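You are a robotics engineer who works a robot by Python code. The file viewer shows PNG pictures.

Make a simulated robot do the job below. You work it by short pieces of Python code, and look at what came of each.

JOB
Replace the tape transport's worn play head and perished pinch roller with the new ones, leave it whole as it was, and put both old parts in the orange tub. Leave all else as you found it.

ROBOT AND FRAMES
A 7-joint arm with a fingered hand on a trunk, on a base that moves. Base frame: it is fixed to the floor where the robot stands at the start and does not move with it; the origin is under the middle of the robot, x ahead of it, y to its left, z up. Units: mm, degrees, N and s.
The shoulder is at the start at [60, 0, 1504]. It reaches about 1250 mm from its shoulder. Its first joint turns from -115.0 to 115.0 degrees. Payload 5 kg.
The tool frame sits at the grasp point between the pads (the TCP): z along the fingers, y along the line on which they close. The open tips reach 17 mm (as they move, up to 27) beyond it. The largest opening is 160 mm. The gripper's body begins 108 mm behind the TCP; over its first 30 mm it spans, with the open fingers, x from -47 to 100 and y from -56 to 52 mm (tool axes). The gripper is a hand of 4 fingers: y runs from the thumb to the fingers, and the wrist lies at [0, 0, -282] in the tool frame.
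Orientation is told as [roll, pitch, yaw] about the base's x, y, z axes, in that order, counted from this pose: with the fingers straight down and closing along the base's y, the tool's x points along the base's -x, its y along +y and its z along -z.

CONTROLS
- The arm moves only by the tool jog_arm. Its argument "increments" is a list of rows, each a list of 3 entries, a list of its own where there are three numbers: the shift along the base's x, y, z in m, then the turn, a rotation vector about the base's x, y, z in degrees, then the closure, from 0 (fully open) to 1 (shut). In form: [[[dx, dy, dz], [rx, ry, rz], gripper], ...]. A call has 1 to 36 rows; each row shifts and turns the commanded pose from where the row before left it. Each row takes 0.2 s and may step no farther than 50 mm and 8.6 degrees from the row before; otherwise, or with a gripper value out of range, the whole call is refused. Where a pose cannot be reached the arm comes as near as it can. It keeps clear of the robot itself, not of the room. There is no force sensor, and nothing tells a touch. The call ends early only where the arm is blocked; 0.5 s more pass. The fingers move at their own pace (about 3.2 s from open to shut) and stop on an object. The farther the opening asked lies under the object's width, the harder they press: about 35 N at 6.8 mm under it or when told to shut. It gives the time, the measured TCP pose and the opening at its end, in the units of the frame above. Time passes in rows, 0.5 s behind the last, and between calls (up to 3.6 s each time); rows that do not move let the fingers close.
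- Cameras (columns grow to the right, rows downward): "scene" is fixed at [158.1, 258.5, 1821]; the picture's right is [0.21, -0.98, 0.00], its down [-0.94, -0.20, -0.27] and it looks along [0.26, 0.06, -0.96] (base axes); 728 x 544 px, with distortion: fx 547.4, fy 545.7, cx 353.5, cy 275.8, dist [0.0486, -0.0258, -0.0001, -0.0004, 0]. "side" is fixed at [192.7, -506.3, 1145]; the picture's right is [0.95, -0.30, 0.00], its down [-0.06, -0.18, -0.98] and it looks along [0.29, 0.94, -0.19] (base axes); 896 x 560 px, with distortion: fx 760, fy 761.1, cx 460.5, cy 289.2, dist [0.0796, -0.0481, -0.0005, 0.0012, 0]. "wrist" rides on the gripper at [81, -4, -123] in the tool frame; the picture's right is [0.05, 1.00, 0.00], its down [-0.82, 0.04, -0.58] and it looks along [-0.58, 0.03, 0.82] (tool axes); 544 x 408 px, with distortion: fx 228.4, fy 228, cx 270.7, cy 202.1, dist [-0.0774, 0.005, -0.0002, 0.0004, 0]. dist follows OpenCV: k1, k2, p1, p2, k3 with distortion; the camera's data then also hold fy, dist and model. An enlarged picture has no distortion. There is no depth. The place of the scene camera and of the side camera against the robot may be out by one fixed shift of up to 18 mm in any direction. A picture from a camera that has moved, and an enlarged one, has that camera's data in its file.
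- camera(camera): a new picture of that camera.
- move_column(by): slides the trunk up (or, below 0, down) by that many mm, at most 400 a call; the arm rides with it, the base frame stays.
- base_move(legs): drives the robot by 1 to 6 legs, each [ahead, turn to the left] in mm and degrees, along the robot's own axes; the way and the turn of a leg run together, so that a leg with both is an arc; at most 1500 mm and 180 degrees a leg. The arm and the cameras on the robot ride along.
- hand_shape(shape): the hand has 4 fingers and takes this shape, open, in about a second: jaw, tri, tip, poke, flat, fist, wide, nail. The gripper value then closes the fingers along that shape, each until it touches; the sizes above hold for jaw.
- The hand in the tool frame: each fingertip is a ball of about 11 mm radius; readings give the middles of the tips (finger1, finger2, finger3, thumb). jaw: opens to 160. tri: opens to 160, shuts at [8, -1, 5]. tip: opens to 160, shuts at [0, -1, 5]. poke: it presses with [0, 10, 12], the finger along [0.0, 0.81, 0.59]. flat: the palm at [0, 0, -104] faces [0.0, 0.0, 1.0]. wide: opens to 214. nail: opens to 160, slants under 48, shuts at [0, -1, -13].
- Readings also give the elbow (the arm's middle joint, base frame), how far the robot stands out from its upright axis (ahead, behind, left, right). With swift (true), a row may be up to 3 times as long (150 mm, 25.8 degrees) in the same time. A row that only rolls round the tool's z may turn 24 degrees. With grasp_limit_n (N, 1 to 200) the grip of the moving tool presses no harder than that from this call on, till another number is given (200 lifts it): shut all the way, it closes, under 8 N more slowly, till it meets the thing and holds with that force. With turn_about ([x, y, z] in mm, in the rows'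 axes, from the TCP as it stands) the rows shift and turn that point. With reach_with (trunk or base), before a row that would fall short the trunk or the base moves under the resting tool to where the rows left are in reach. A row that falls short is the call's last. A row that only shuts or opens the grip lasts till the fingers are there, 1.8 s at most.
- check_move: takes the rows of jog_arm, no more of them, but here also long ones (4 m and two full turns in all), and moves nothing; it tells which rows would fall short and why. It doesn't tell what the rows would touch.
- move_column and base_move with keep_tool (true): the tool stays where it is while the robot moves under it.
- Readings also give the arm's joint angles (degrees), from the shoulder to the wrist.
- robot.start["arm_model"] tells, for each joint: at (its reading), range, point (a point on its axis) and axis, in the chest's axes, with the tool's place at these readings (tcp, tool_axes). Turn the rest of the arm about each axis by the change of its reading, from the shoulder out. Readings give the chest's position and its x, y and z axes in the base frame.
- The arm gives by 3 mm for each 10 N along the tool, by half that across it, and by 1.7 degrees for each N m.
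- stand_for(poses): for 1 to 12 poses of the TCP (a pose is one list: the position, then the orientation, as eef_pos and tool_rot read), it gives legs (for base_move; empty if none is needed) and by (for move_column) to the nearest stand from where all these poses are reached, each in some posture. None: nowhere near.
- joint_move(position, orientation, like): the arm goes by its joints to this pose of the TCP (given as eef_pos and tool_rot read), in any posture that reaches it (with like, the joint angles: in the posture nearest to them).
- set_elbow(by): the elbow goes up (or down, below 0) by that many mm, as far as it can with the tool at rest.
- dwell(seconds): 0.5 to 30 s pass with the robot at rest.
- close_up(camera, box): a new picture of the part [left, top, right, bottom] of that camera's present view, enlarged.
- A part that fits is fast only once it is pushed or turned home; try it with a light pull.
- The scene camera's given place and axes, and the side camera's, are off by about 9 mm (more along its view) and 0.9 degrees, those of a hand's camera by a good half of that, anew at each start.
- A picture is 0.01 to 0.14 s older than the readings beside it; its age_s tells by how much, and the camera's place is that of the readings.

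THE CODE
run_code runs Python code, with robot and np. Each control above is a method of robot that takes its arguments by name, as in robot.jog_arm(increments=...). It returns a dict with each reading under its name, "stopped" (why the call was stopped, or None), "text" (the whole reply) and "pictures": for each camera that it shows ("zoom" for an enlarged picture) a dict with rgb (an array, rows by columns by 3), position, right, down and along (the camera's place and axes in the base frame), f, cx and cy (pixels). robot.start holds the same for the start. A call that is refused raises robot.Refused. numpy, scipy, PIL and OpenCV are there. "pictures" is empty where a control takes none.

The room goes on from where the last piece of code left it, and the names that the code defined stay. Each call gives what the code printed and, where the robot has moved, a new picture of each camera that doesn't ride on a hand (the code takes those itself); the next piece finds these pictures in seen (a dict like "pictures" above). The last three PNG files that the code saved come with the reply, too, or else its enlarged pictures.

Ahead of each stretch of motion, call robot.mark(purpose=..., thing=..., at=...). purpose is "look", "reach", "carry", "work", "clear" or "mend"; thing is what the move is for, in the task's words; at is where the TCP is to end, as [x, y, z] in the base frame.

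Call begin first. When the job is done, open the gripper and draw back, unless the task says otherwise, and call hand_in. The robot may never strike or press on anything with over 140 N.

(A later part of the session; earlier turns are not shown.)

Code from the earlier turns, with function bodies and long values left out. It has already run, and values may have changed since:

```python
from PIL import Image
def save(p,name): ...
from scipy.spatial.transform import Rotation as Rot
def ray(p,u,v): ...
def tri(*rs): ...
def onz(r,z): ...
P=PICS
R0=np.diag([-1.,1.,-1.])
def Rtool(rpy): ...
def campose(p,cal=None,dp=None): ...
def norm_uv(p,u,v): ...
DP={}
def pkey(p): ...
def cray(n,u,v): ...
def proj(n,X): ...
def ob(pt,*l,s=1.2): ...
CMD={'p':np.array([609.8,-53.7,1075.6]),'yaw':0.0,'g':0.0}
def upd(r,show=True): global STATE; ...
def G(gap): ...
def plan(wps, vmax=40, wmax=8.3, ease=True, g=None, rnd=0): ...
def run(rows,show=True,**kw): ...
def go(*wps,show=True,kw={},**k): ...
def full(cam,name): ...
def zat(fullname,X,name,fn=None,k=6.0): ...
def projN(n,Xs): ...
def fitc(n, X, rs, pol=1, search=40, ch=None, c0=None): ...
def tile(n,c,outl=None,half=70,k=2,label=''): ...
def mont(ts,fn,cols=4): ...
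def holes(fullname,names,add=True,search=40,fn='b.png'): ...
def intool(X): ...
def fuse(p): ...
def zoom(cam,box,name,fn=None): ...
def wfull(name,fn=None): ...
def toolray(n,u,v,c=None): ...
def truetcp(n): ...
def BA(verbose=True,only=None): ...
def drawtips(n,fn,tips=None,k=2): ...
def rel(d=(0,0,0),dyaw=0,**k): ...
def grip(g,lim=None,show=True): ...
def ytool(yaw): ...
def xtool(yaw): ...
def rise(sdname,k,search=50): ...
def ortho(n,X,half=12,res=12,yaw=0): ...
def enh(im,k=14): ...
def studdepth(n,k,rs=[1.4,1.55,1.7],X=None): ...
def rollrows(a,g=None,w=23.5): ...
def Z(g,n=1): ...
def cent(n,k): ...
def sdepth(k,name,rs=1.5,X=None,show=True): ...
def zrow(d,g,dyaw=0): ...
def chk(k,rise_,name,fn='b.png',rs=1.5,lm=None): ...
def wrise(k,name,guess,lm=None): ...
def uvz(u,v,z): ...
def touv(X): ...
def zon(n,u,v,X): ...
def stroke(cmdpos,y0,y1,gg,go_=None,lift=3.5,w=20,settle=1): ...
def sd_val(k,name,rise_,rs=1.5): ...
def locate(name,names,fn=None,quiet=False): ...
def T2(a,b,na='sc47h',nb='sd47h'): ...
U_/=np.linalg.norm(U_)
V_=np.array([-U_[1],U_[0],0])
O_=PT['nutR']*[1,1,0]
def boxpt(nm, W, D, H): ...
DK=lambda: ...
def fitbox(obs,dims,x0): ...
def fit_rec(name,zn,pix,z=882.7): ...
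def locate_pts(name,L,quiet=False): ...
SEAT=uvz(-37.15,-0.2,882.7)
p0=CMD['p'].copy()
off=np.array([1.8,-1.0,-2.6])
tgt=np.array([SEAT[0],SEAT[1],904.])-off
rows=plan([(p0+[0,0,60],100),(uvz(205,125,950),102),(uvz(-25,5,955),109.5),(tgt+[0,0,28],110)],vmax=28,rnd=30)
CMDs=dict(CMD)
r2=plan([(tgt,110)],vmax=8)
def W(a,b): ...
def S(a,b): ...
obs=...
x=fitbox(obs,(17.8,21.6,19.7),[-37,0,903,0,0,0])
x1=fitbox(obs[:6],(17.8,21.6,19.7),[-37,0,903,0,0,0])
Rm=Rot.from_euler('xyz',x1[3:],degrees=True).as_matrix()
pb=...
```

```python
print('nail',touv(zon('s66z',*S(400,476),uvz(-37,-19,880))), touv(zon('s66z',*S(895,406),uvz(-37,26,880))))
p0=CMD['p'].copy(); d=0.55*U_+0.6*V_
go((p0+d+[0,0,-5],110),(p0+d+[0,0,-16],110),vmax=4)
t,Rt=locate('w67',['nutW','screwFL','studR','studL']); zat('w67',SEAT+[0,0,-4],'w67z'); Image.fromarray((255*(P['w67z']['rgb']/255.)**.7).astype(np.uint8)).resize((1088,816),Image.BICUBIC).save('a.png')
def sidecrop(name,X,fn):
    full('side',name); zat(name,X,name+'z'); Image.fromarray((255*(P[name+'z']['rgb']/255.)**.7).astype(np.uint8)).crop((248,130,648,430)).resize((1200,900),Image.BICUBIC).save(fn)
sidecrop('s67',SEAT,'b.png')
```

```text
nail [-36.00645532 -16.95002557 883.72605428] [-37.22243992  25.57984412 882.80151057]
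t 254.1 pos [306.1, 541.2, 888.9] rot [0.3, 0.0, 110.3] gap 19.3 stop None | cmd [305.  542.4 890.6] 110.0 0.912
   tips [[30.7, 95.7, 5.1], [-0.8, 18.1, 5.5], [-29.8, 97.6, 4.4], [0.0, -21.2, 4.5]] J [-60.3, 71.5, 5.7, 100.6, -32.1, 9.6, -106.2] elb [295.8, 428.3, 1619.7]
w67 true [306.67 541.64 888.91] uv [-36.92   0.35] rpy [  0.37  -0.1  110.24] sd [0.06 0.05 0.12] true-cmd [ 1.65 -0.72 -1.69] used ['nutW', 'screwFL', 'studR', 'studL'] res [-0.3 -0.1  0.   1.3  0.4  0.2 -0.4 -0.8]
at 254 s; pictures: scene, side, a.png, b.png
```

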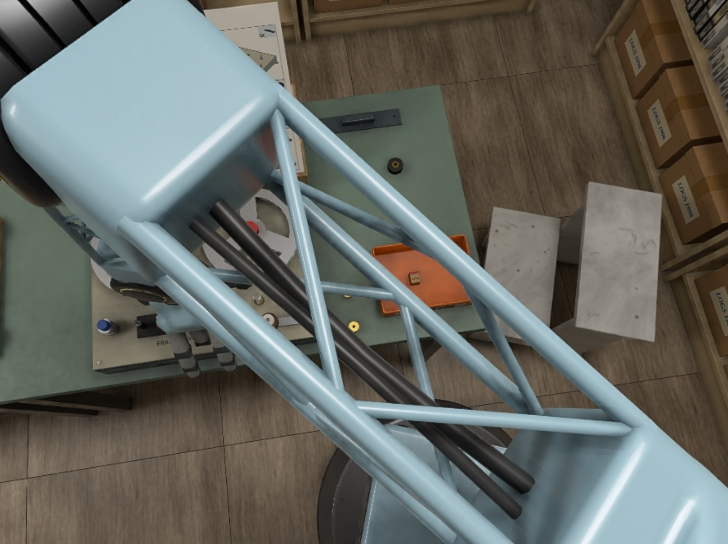

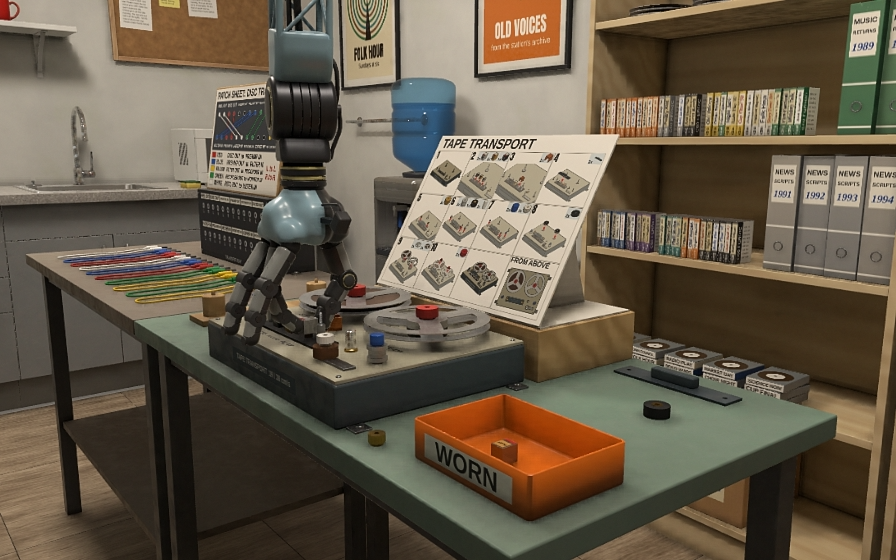

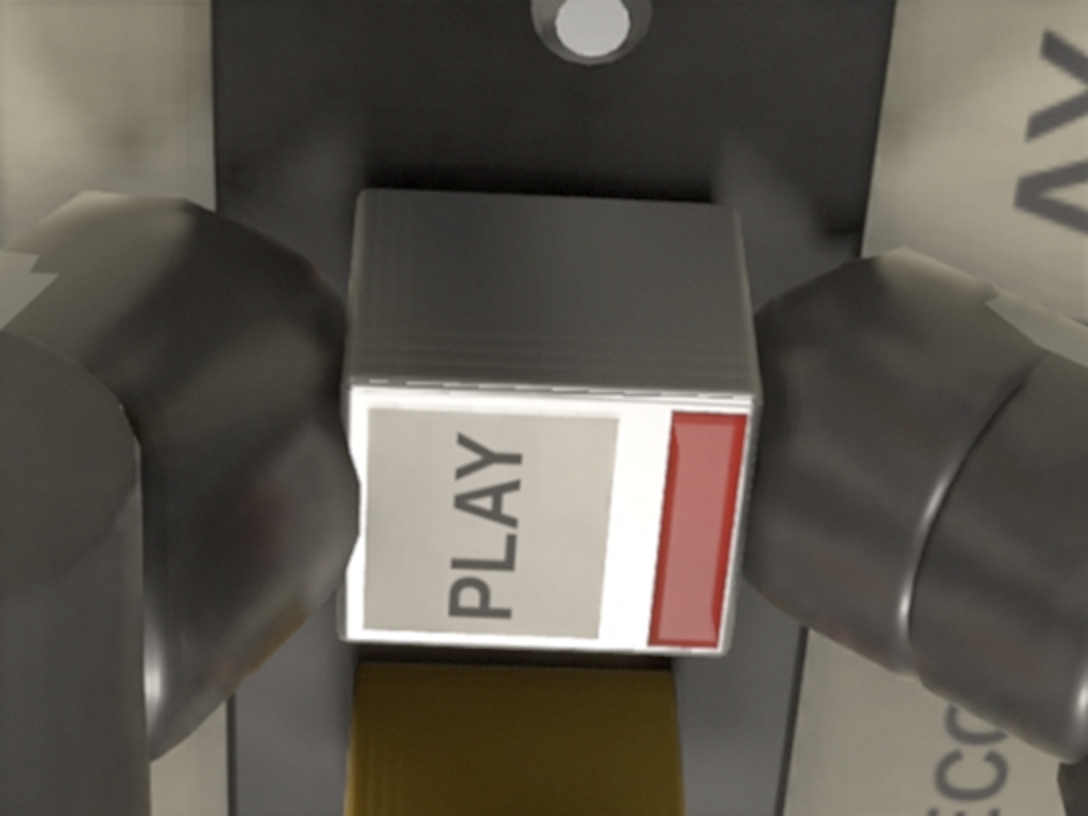

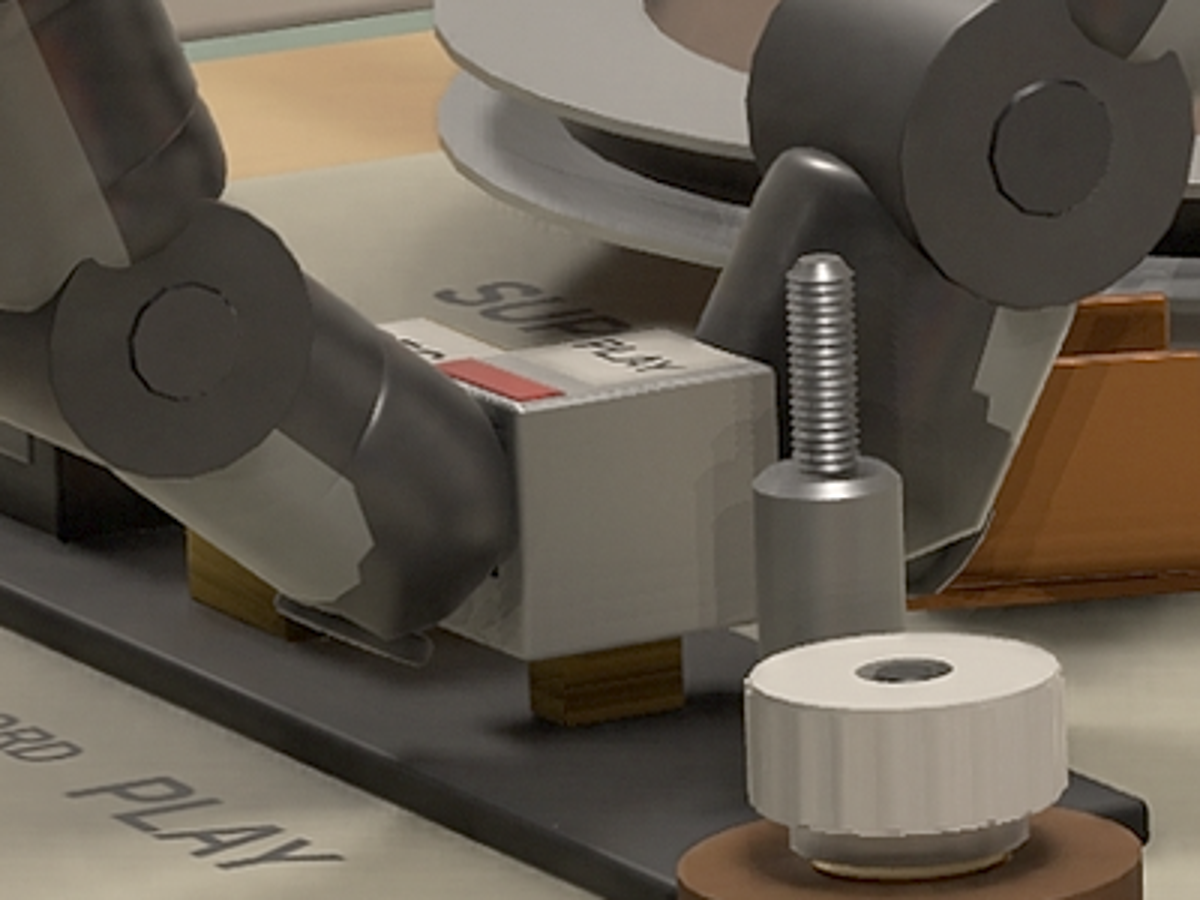

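```python
robot.mark(purpose='work',thing='new play head',at=[float(SEAT[0]),float(SEAT[1]),882.7])
rel([0,0,-8.5],vmax=3)
t,Rt=locate('w68',['nutW','screwFL','studR','studL']); zat('w68',SEAT+[0,0,-4],'w68z'); Image.fromarray((255*(P['w68z']['rgb']/255.)**.7).astype(np.uint8)).resize((1088,816),Image.BICUBIC).save('a.png')
sidecrop('s68',SEAT,'b.png')
```

```text
t 255.5 pos [306.4, 540.2, 880.6] rot [0.3, -0.1, 110.3] gap 19.9 stop None | cmd [305.  542.4 882.1] 110.0 0.912
   tips [[30.7, 95.7, 5.1], [0.7, 19.3, 5.4], [-29.8, 97.6, 4.4], [-0.3, -21.4, 3.2]] J [-60.4, 72.2, 5.5, 100.0, -32.2, 9.3, -106.0] elb [291.3, 428.3, 1611.0]
w68 true [306.86 541.76 882.72] uv [-36.97   0.57] rpy [  0.32  -0.17 110.24] sd [0.06 0.05 0.11] true-cmd [ 1.83 -0.6   0.62] used ['nutW', 'screwFL', 'studR', 'studL'] res [-0.1 -0.3 -0.3  0.7  0.2  0.7 -0.2 -0.9]
at 256 s; pictures: scene, side, a.png, b.png
```

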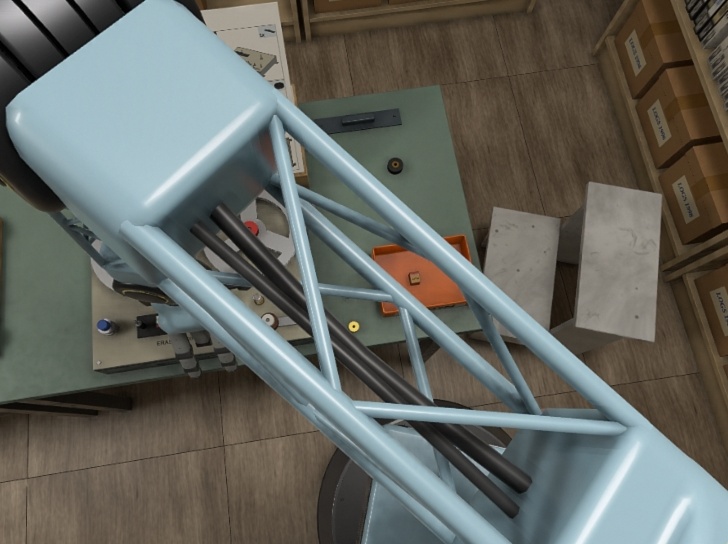

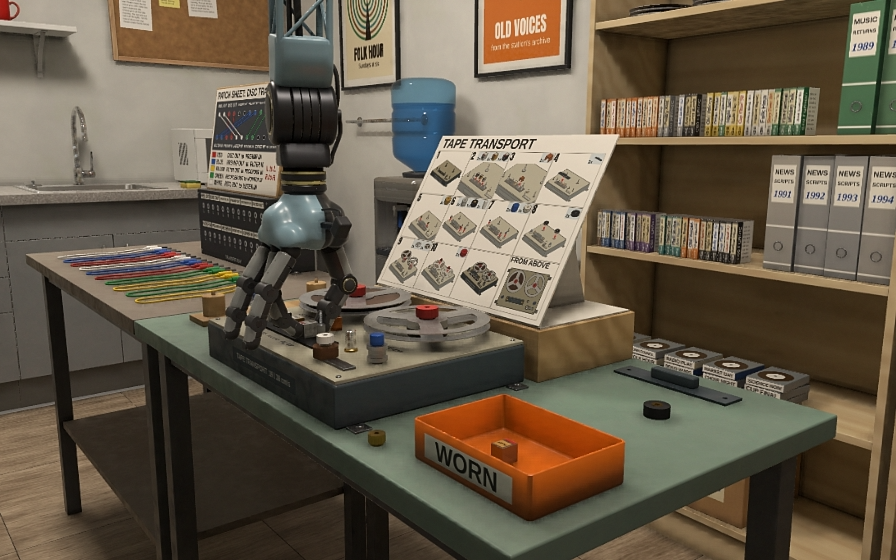

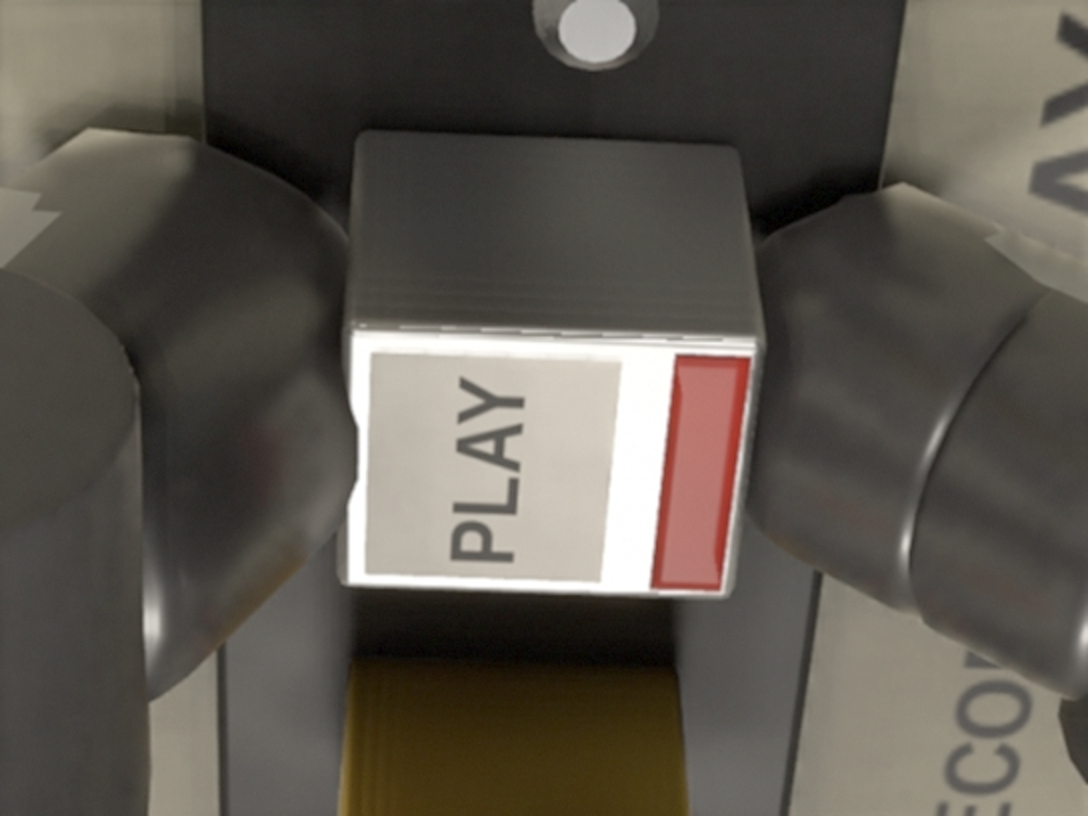

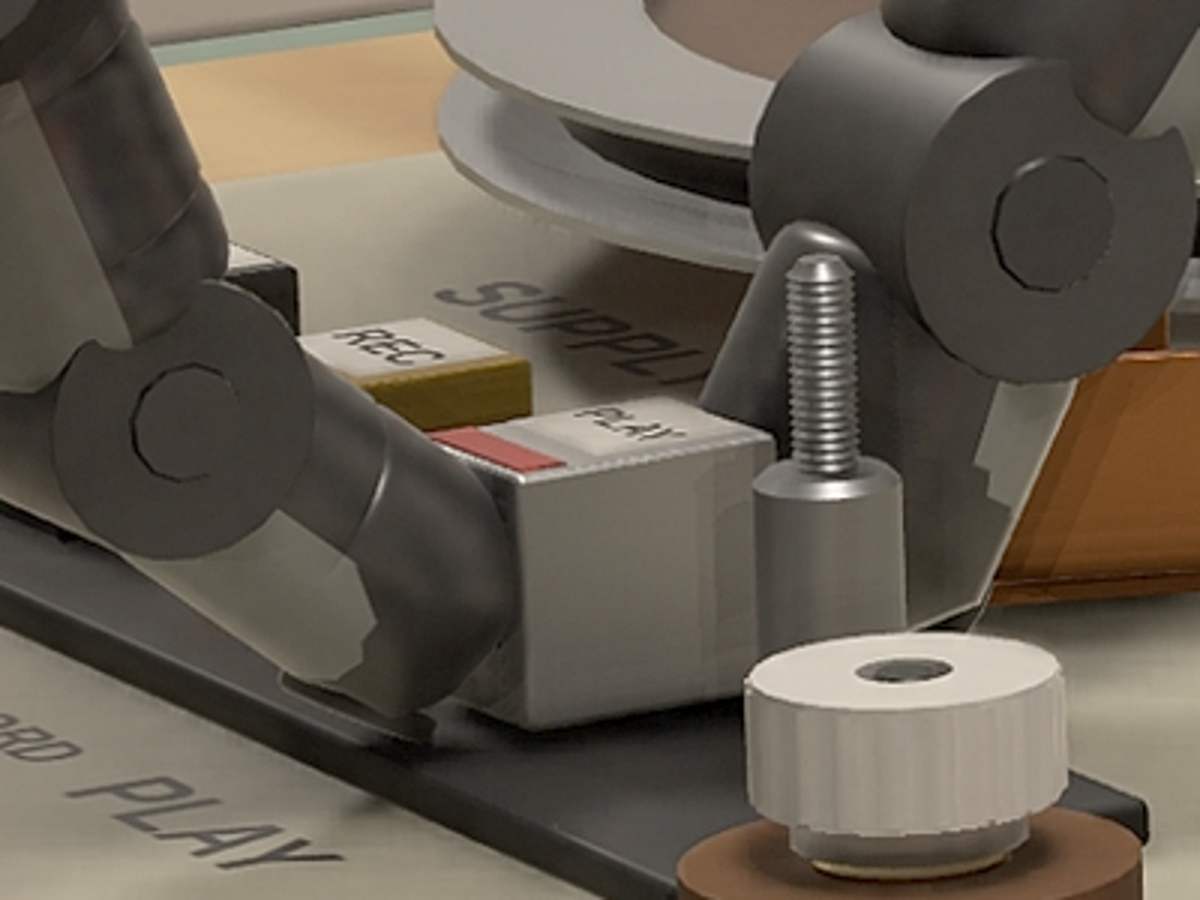

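```python
obs=[('TBR','w68z',*W(344,324)),('TFR','w68z',*W(766,335)),('TFL','w68z',*W(732,599)),('TBL','w68z',*W(339,587)),('BBR','w68z',*W(357,128)),('BFR','w68z',*W(739,146)),
     ('TFR','s68z',*S(521,476)),('TBR','s68z',*S(774,433)),('BFR','s68z',*S(529,732)),('TBL','s68z',*S(660,393))]
x=fitbox(obs,(17.8,21.6,19.7),[-37,0,883,0,0,0])
print('REC TBR',touv(zon('s68z',*S(530,358),uvz(-69.45,10.8,882.7))), 'REC BFR',touv(zon('s66z',*S(291,641),uvz(-69.45,-10.8,863))),'PLAY BFR',touv(zon('s68z',*S(529,732),uvz(-28.1,-10.8,863))))
```

```text
box uvz [-36.97  -0.2  884.27] rot(u,v,z) [ 0.4 -0.2  0. ] res 2.6
REC TBR [-69.4626966   10.77442968 882.76459348] REC BFR [-69.34456593 -10.57782993 863.13693368] PLAY BFR [-28.17692875 -10.95534529 864.40714989]
at 256 s; pictures: none, as the robot has not moved
```

```python
g=G(25)
run(zrow([0,0,2.5],g)+Z(g)+zrow([0,0,4.3],g)+Z(G(13)),grasp_limit_n=24)
go((CMD['p']+[0,0,-8],110),vmax=2.5)
t,Rt=locate('w69',['nutW','screwFL','studR','studL']); zat('w69',SEAT+[0,0,-4],'w69z'); Image.fromarray((255*(P['w69z']['rgb']/255.)**.7).astype(np.uint8)).resize((1088,816),Image.BICUBIC).save('a.png')
sidecrop('s69',SEAT,'b.png')
```

```text
t 257.0 pos [307.0, 542.0, 884.4] rot [0.3, -0.1, 110.2] gap 19.3 stop None | cmd [305.  542.4 888.9] 110.0 0.919
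   tips [[29.6, 107.7, -1.4], [0.7, 19.3, 5.4], [-29.6, 105.1, 0.0], [-0.6, -20.1, 2.6]] J [-60.2, 71.9, 5.7, 100.3, -32.2, 9.5, -106.0] elb [296.2, 426.9, 1616.7]
t 258.5 pos [307.1, 541.6, 883.3] rot [0.3, -0.1, 110.2] gap 20.1 stop None | cmd [305.  542.4 880.9] 110.0 0.919
   tips [[30.2, 95.1, 3.5], [-0.2, 18.2, 4.7], [-29.5, 94.9, 3.9], [-0.6, -20.1, 2.6]] J [-60.3, 72.3, 5.6, 100.0, -32.4, 9.3, -106.0] elb [293.6, 428.8, 1612.0]
w69 true [307.12 541.91 882.33] uv [-37.02   0.87] rpy [  0.31  -0.22 110.24] sd [0.06 0.05 0.11] true-cmd [ 2.1  -0.44  1.43] used ['nutW', 'screwFL', 'studR', 'studL'] res [-0.3 -0.3 -0.2  0.6  0.4  0.5 -0.  -0.9]
at 258 s; pictures: scene, side, a.png, b.png
```

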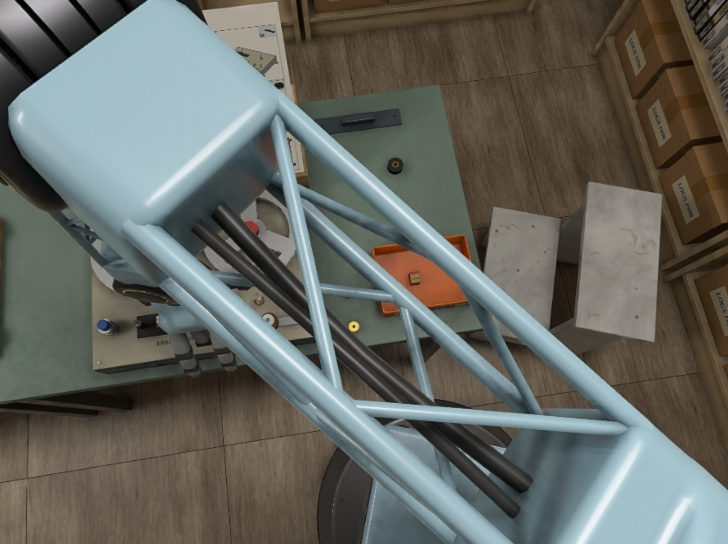

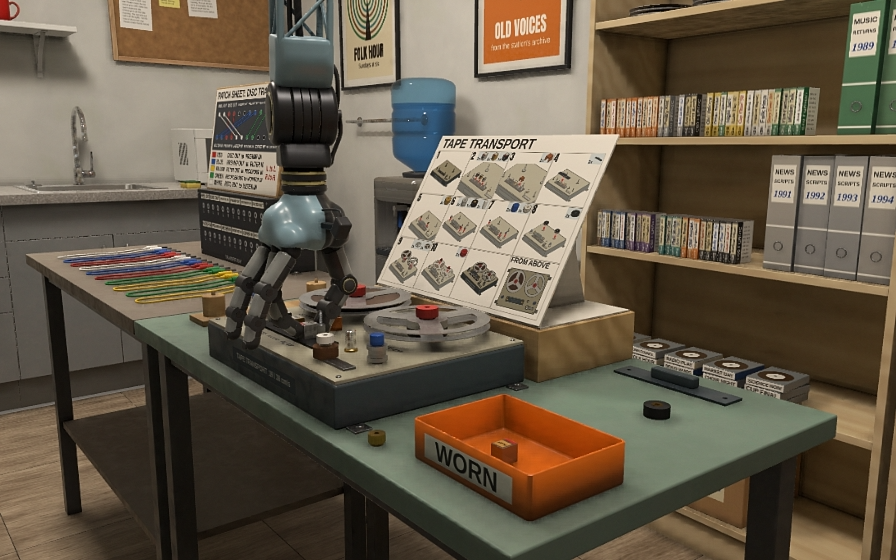

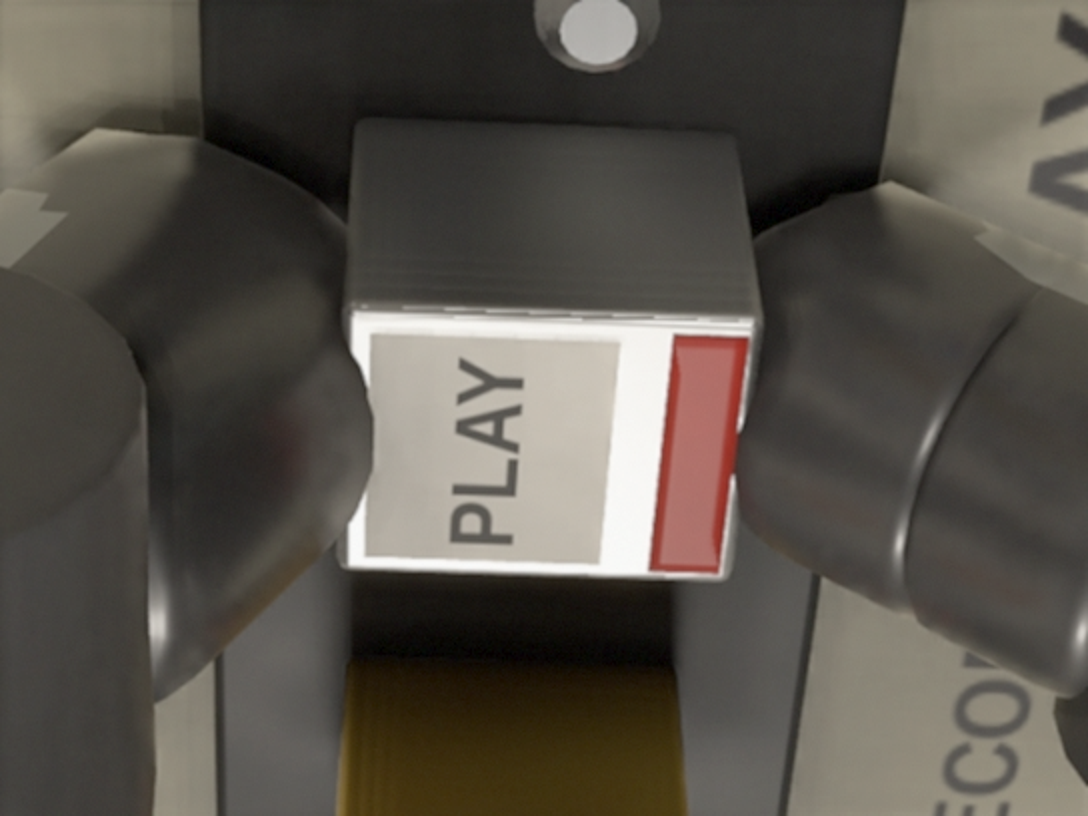

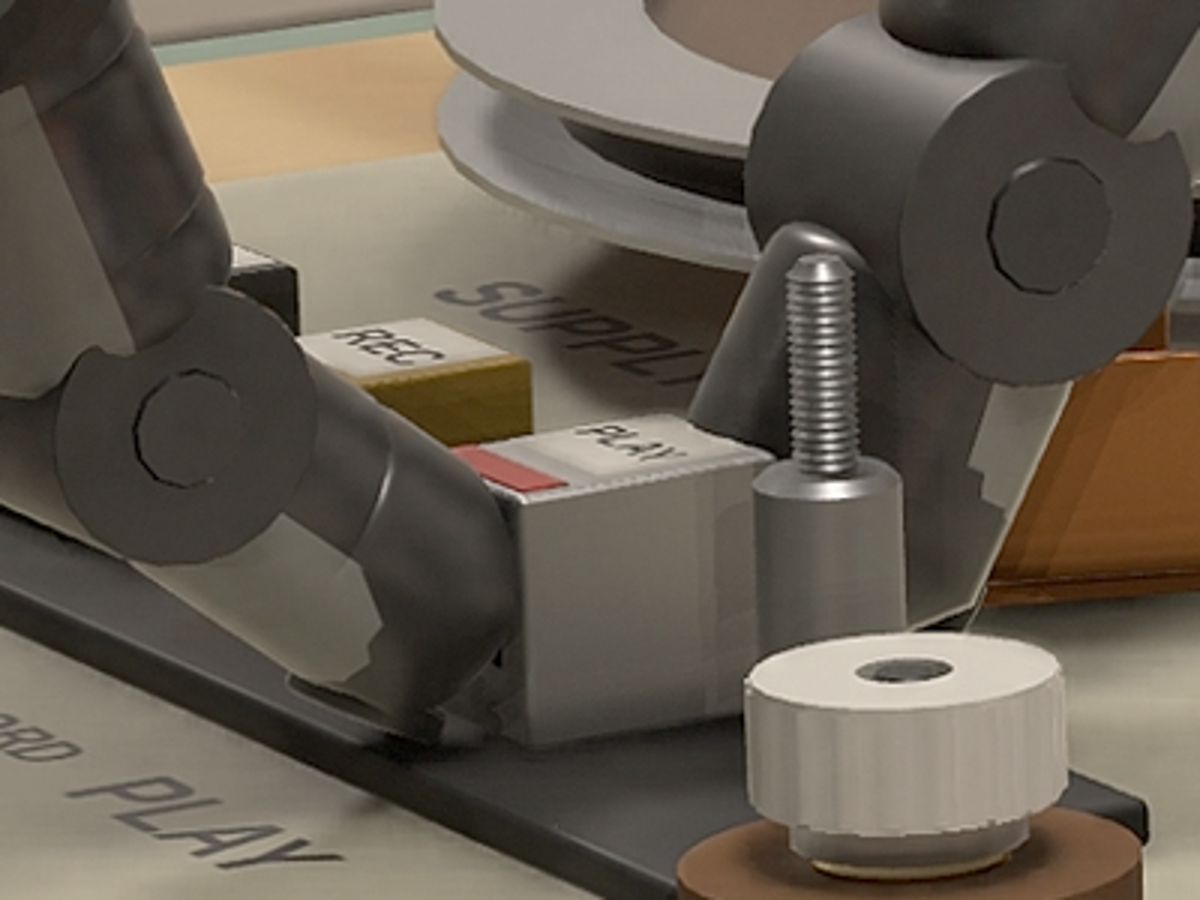

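```python
print('PLAY TFR z',touv(zon('s69z',*S(521,495),uvz(-28.1,-10.8,882.7))))
g=CMD['g']
run(zrow([0,0,3],g)+Z(g,2)+zrow([0,0,2],g)*3,grasp_limit_n=2.5)
sidecrop('s70',SEAT,'b.png')
```

```text
PLAY TFR z [-28.14974944 -10.90044609 882.86726132]
t 260.1 pos [304.4, 541.5, 886.9] rot [0.3, -0.1, 110.2] gap 20.4 stop None | cmd [305.  542.4 889.9] 110.0 0.919
   tips [[30.1, 109.0, -2.5], [0.4, 19.9, 4.9], [-29.7, 110.4, -4.2], [0.4, -22.2, 3.5]] J [-60.3, 71.6, 5.7, 100.5, -32.4, 9.4, -105.8] elb [294.0, 428.8, 1619.1]
at 260 s; pictures: scene, side, b.png
```

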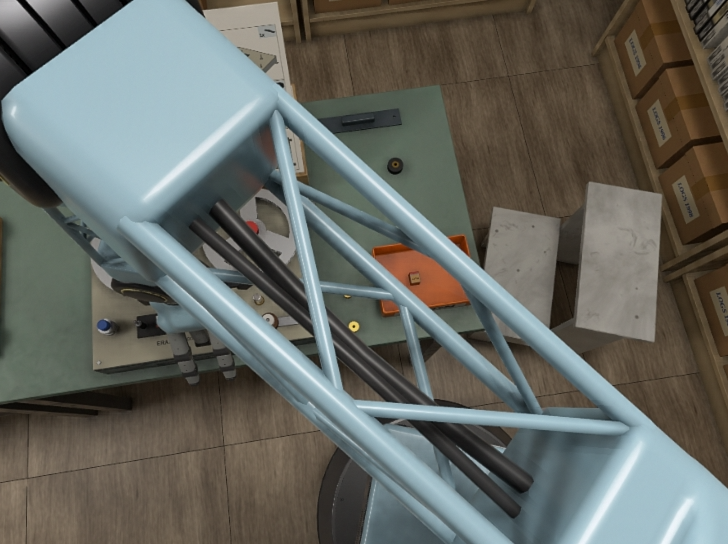

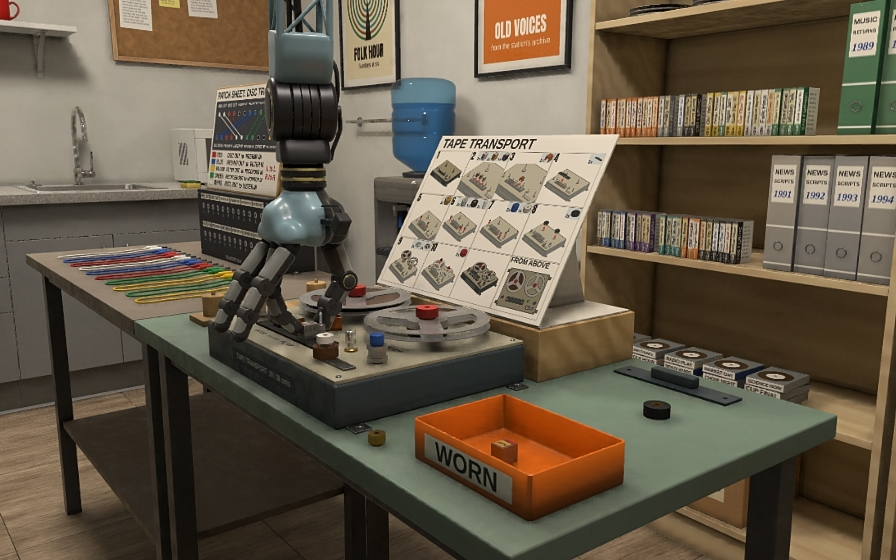

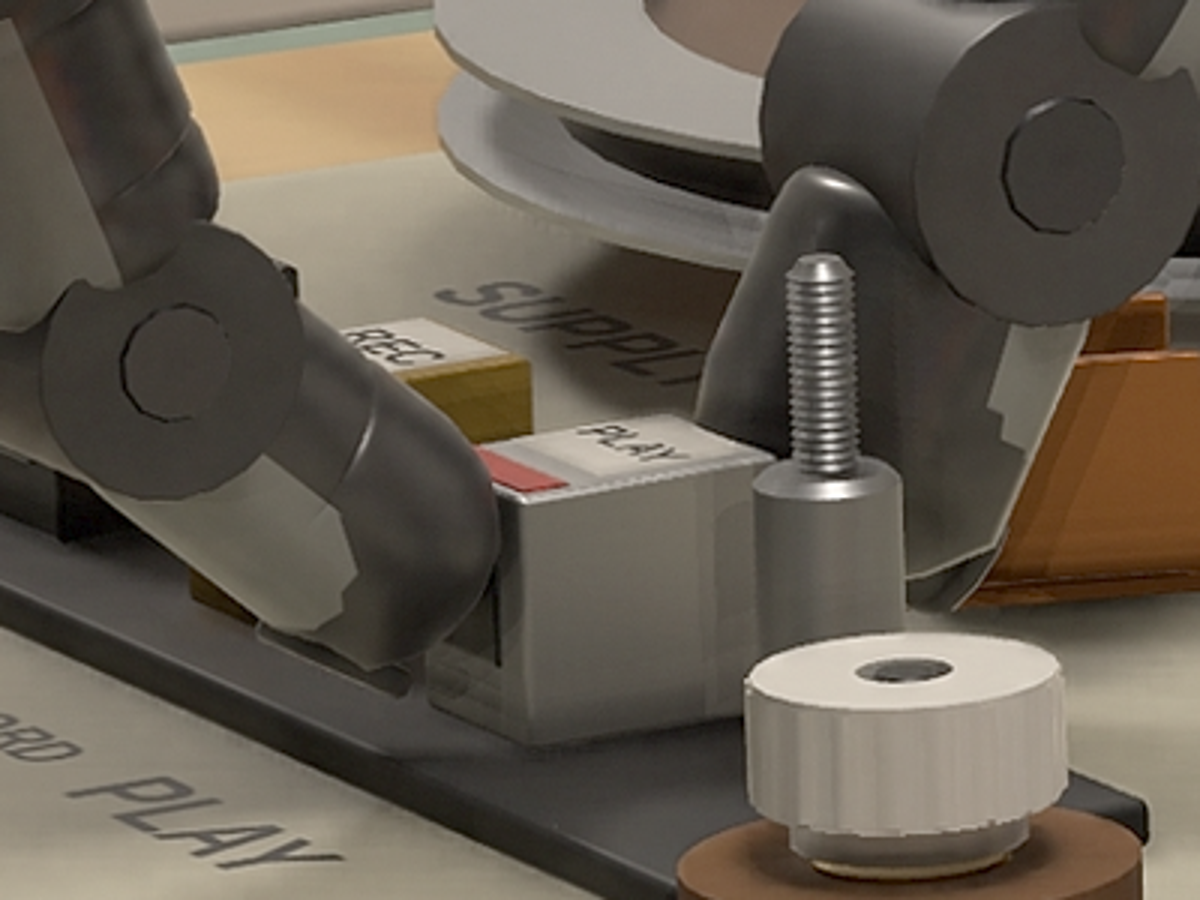

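```python
print(R0)
def RR(yaw,a=0,b=0): return Rot.from_euler('z',yaw,degrees=True).as_matrix()@R0@Rot.from_euler('y',a,degrees=True).as_matrix()@Rot.from_euler('x',b,degrees=True).as_matrix()
CMD.setdefault('a',0.); CMD.setdefault('b',0.)
def capsule(A,B,ra,rb,n=7): return [(np.array(A,float)*(1-s)+np.array(B,float)*s,ra*(1-s)+rb*s) for s in np.linspace(0,1,n)]
def handmodel(g,idle='both'):
    M={}
    T0=np.array([0,-(g/2+13),3.7]); T1=T0+[0,-9,-21]; T2=np.array([0,-61+(36-g)*.33,-52.]); T3=np.array([0,-35,-108.])
    M['thumb']=capsule(T0,T1,13,14)+capsule(T1,T2,14,16)+capsule(T2,T3,16,16)+[(T0+[x,-4.5,14.8],1.) for x in(-5,0,5)]
    F0=np.array([0,g/2+11,6.]); F1=F0+[0,16.5,-15.5]; F2=np.array([0,57-(36-g)*.25,-46.]); F3=np.array([0,33,-98.])
    M['finger']=capsule(F0,F1,11,11.5)+capsule(F1,F2,11.5,13)+capsule(F2,F3,13,13)+[(F0+[x,-2,12.7],1.) for x in(-5,0,5)]
    for s in(1,-1):
        L=[]
        for nm,pts in(('open',[(124,-14),(106,-30),(77,-58),(33,-98)]),('mid',[(110,-3),(97,-23),(72,-54),(33,-98)]),('in',[(95,4),(87,-17),(67,-51),(33,-98)])):
            if idle=='both' or idle==nm:
                for i in range(3): L+=capsule([30*s,*pts[i]],[30*s,*pts[i+1]],11.5+(i>0),12.5)
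        M['idle%+d'%s]=L
    M['palm']=[(np.array([x,y,z],float),10.) for x in np.linspace(-40,40,5) for y in np.linspace(-47,47,5) for z in(-114,-135,-157)]
    M['cam']=[(np.array([x,y,z],float),12.) for x in(65,88) for y in(-12,8) for z in(-120,-140)]
    M['wrist']=capsule([0,0,-180],[0,0,-240],42,45)+[(np.array([0,0,-282.]),68.)]
    return M
def sbox(Q,lo,hi):
    lo=np.array(lo,float);hi=np.array(hi,float); d=np.abs(Q-(lo+hi)/2)-(hi-lo)/2
    return np.linalg.norm(np.maximum(d,0),axis=1)+np.minimum(d.max(1),0)
def scyl(Q,u,v,r,z0,z1):
    d=np.c_[np.hypot(Q[:,0]-u,Q[:,1]-v)-r,np.abs(Q[:,2]-(z0+z1)/2)-(z1-z0)/2]
    return np.linalg.norm(np.maximum(d,0),axis=1)+np.minimum(d.max(1),0)
OBS={'table':('b',(-700,-87,760),(478,455,799.2)),'deck':('b',(-247,-62,799),(151,232,859)),'plate':('b',(-176,-20.4,859),(20,19,863)),
 'play':('b',(-45.9,-11,863),(-28.1,10.8,882.8)),'rec':('b',(-87.3,-11,863),(-69.4,10.8,882.8)),'erase':('b',(-128.4,-11,863),(-110.6,10.8,882.8)),
 'postR':('c',0,0,5.5,863,888),'studR':('c',0,0,2.5,888,904.8),'postL':('c',-155.8,0,5.5,863,888),'studL':('c',-155.8,0,2.5,888,904.8),
 'reelR':('c',50,140,89,870,888),'reelL':('c',-146,140,89,870,888),'redR':('c',50,140,14,888,901.7),'redL':('c',-146,140,14,888,901.7),
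 'capstan':('c',49,17,7.5,859,887),'blueR':('c',117,15,13,859,896.4),'blueL':('c',-212,15,13,859,896.4),'nutW':('c',64,-28,11,878,890.8),'oldroller':('c',64,-28,16.3,862,878),
 'block':('b',(-260,245,799),(168,455,885)),'tubL':('b',(268,-35.5,799),(271,94,843)),'tubR':('b',(444,-35.5,799),(447,94,843)),'tubB':('b',(268,91,799),(447,94,843)),'tubF':('b',(268,-35.5,799),(447,-32.5,843)),
 'roller':('c',346.3,273.8,16.3,799,814),'cover':('b',(194,369,799),(374,407,803.6)),'handle':('b',(250,380,803),(318,396,820)),'pnutR':('c',212.6,-46.5,10,799,812),'pnutL':('c',211,20.7,10,799,812)}
def clear(X,Rm,g,idle='both',thr=8,skip=(),show=True):
    out=[]
    for part,L in handmodel(g,idle).items():
        Wd=np.array([X+Rm@c for c,r in L]); r=np.array([r for c,r in L]); Q=np.c_[(Wd-O_)@U_,(Wd-O_)@V_,Wd[:,2]]
        for k,o in OBS.items():
            if k in skip: continue
            d=((sbox(Q,*o[1:]) if o[0]=='b' else scyl(Q,*o[1:]))-r).min()
            if d<thr: out.append((round(float(d),1),part,k))
        # board: plane rising to the back
        n=np.array([0,-259.,148.]); n/=np.linalg.norm(n); dd=np.maximum.reduce([(Q-[0,250,880])@n,Q[:,0]-162,Q[:,2]-1140,250-Q[:,1]])-r
        if dd.min()<thr: out.append((round(float(dd.min()),1),part,'board'))
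    out.sort()
    if show: print(out)
    return out
# pick of the shield
SC=uvz(-69.7,55.2,0); ysh=89.0
for a in(0,-10,-15,-20):
  for b in(-3,-5,-7):
    Rm=RR(ysh,a,b); yb=ytool(ysh)
    F=SC+yb*(12.1+11+1.5)+[0,0,876.8]; g=26
    X=F-Rm@[0,g/2+11,6.]; T=X+Rm@[0,-(g/2+13),3.7]
    print(a,b,'thumb z',T[2].round(1),end=' '); clear(X,Rm,g,thr=5)
```

```text
[[-1.  0.  0.]
 [ 0.  1.  0.]
 [ 0.  0. -1.]]
0 -3 thumb z 876.5 [(-0.5, 'idle-1', 'erase'), (0.6, 'finger', 'rec'), (1.2, 'thumb', 'reelL'), (1.5, 'thumb', 'deck'), (4.0, 'finger', 'deck')]
0 -5 thumb z 874.7 [(-0.4, 'thumb', 'deck'), (0.2, 'idle-1', 'erase'), (1.0, 'thumb', 'reelL'), (1.3, 'finger', 'rec'), (4.0, 'finger', 'deck')]
0 -7 thumb z 873.0 [(-2.2, 'thumb', 'deck'), (0.5, 'thumb', 'reelL'), (1.1, 'idle-1', 'erase'), (1.9, 'finger', 'rec'), (4.0, 'finger', 'deck')]
-10 -3 thumb z 876.5 [(-0.1, 'finger', 'rec'), (0.8, 'thumb', 'deck'), (1.9, 'idle-1', 'erase'), (3.1, 'thumb', 'reelL'), (3.3, 'finger', 'deck')]
-10 -5 thumb z 874.8 [(-1.0, 'thumb', 'deck'), (0.5, 'finger', 'rec'), (2.8, 'idle-1', 'erase'), (2.8, 'thumb', 'reelL'), (3.3, 'finger', 'deck')]
-10 -7 thumb z 873.0 [(-2.8, 'thumb', 'deck'), (1.1, 'finger', 'rec'), (2.5, 'thumb', 'reelL'), (3.3, 'finger', 'deck'), (4.0, 'idle-1', 'erase')]
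-15 -3 thumb z 876.5 [(-0.6, 'finger', 'rec'), (0.7, 'thumb', 'deck'), (3.1, 'idle-1', 'erase'), (3.1, 'thumb', 'reelL'), (3.2, 'finger', 'deck'), (4.1, 'idle+1', 'deck')]
-15 -5 thumb z 874.8 [(-1.1, 'thumb', 'deck'), (-0.0, 'finger', 'rec'), (2.7, 'thumb', 'reelL'), (3.1, 'finger', 'deck'), (4.4, 'idle-1', 'erase')]
-15 -7 thumb z 873.1 [(-2.9, 'thumb', 'deck'), (0.5, 'finger', 'rec'), (2.3, 'thumb', 'reelL'), (3.1, 'finger', 'deck')]
-20 -3 thumb z 876.5 [(-1.2, 'finger', 'rec'), (0.7, 'thumb', 'deck'), (1.4, 'idle+1', 'deck'), (3.1, 'finger', 'deck'), (3.1, 'thumb', 'reelL'), (4.7, 'idle-1', 'erase')]
-20 -5 thumb z 874.9 [(-1.1, 'thumb', 'deck'), (-0.6, 'finger', 'rec'), (2.5, 'thumb', 'reelL'), (3.0, 'finger', 'deck'), (3.7, 'idle+1', 'deck')]
-20 -7 thumb z 873.2 [(-2.8, 'thumb', 'deck'), (-0.0, 'finger', 'rec'), (2.0, 'thumb', 'reelL'), (3.0, 'finger', 'deck')]
at 260 s; pictures: none, as the robot has not moved
```

```python
def cur(): return np.r_[CMD['p'],CMD['yaw'],CMD['a'],CMD['b']]
def planR(wps,vmax=20,wmax=7.5,rnd=0,g=None,start=None,ease=True):
    pts=[cur() if start is None else np.array(start,float)]+[np.r_[np.array(w[0],float),w[1:]] for w in wps]
    def cost(d): return np.maximum(np.linalg.norm(d[...,:3],axis=-1)/vmax,np.linalg.norm(d[...,3:],axis=-1)/wmax)
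    D=[pts[0]]
    for i in range(1,len(pts)):
        a=pts[i]
        if rnd and i<len(pts)-1:
            l0=np.linalg.norm((a-pts[i-1])[:3]);l1=np.linalg.norm((pts[i+1]-a)[:3])
            A=a+(pts[i-1]-a)*min(.45,rnd/max(l0,1e-6));B=a+(pts[i+1]-a)*min(.45,rnd/max(l1,1e-6))
            for t in np.linspace(0,1,9): D.append((1-t)**2*A+2*t*(1-t)*a+t*t*B)
        else: D.append(a)
    D=np.array(D); c=np.r_[0,np.cumsum(np.maximum(cost(np.diff(D,axis=0)),1e-9))]; L=c[-1]; n=max(1,int(np.ceil(L)))
    while True:
        w=np.ones(n)
        if ease and n>2:
            k=np.arange(n); w=np.minimum(1,np.minimum((k+1)/2.5,(n-k)/3.0))
        if w.sum()>=L-1e-6: break
        n+=1
    s=np.r_[0,np.cumsum(w)]/w.sum()*L
    Q=np.array([np.interp(s,c,D[:,j]) for j in range(6)]).T
    gg=CMD['g'] if g is None else g
    return [(q,gg) for q in Q[1:]]
def hold(g,n=1,q=None): return [((cur() if q is None else q),g)]*n
def torows(S):
    q0=cur(); rows=[]
    for q,g in S:
        w=Rot.from_matrix(RR(*q[3:])@RR(*q0[3:]).T).as_rotvec(degrees=True); w[np.abs(w)<1e-9]=0
        rows.append([((q[:3]-q0[:3])/1000).tolist(),w.tolist(),float(g)]); q0=q
    return rows
def runR(S,show=True,**kw):
    for i in range(0,len(S),36):
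        ch=S[i:i+36]; r=robot.jog_arm(increments=torows(ch),**kw)
        q,g=ch[-1]; CMD['p']=q[:3].copy(); CMD['yaw'],CMD['a'],CMD['b']=[float(x) for x in q[3:]]; CMD['g']=g
        upd(r,show)
        if r['stopped']: print(r['text']); raise RuntimeError('stopped')
    return r
def sweep(S,gap,idle='both',thr=6,skip=(),off=np.array([1.7,-.8,-2.4])):
    best={}
    for i,(q,g) in enumerate(S):
        for d,p,k in clear(q[:3]+off,RR(*q[3:]),gap,idle,thr,skip,False):
            if (p,k) not in best or d<best[(p,k)][0]: best[(p,k)]=(d,i)
    print(len(S),'rows',sorted([(v,k) for k,v in best.items()]))
off=np.array([1.8,-.8,-2.4])
a_,b_=-9.,-4.
Rm=RR(ysh,a_,b_); g=26
Xpick=SC+ytool(ysh)*(12.1+11+1.3)+[0,0,877.2]-Rm@[0,g/2+11,6.]
robot.mark(purpose='mend',thing='head shield',at=[float(x) for x in Xpick])
p0=CMD['p'].copy(); gq=G(26)
S=hold(gq)+planR([(p0+[0,0,25],110,0,0),(Xpick-off+[0,0,36],ysh-.3+2,a_,b_),(Xpick-off+[0,0,25],ysh-.3,a_,b_)],vmax=11,wmax=5,rnd=10,g=gq)
sweep(S,26,skip=('play',))
runR(S,grasp_limit_n=6)
t,Rt=locate('w71',['nutW','redR','redL','screwFR','screwFL','studR','studL'],'c.png'); wfull('w71f','a.png'); zat('w71',SC+[0,0,870],'w71z',k=5)
Image.fromarray((255*(P['w71z']['rgb']/255.)**.7).astype(np.uint8)).resize((1088,816),Image.BICUBIC).save('b.png')
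```

```text
12 rows [((4.9, 0), ('finger', 'plate'))]
t 263.6 pos [346.2, 590.5, 907.0] rot [4.5, -8.8, 88.8] gap 24.5 stop None | cmd [344.7 591.6 908.9] 88.7 0.838
   tips [[30.5, 120.0, -10.0], [-0.1, 23.6, 5.9], [-30.7, 125.0, -14.9], [0.3, -24.8, 3.2]] J [-50.6, 72.2, 12.1, 96.5, -22.6, 7.4, -102.7] elb [358.5, 384.8, 1616.1]
w71 true [347.07 590.59 906.77] uv [-68.66  55.31] rpy [ 4.44 -8.8  88.85] sd [0.11 0.08 0.22] true-cmd [ 2.32 -1.06 -2.09] used ['redL', 'studR'] res [ 0.4  0.3 -0.2 -0.1]
at 264 s; pictures: scene, side, c.png, a.png, b.png
```

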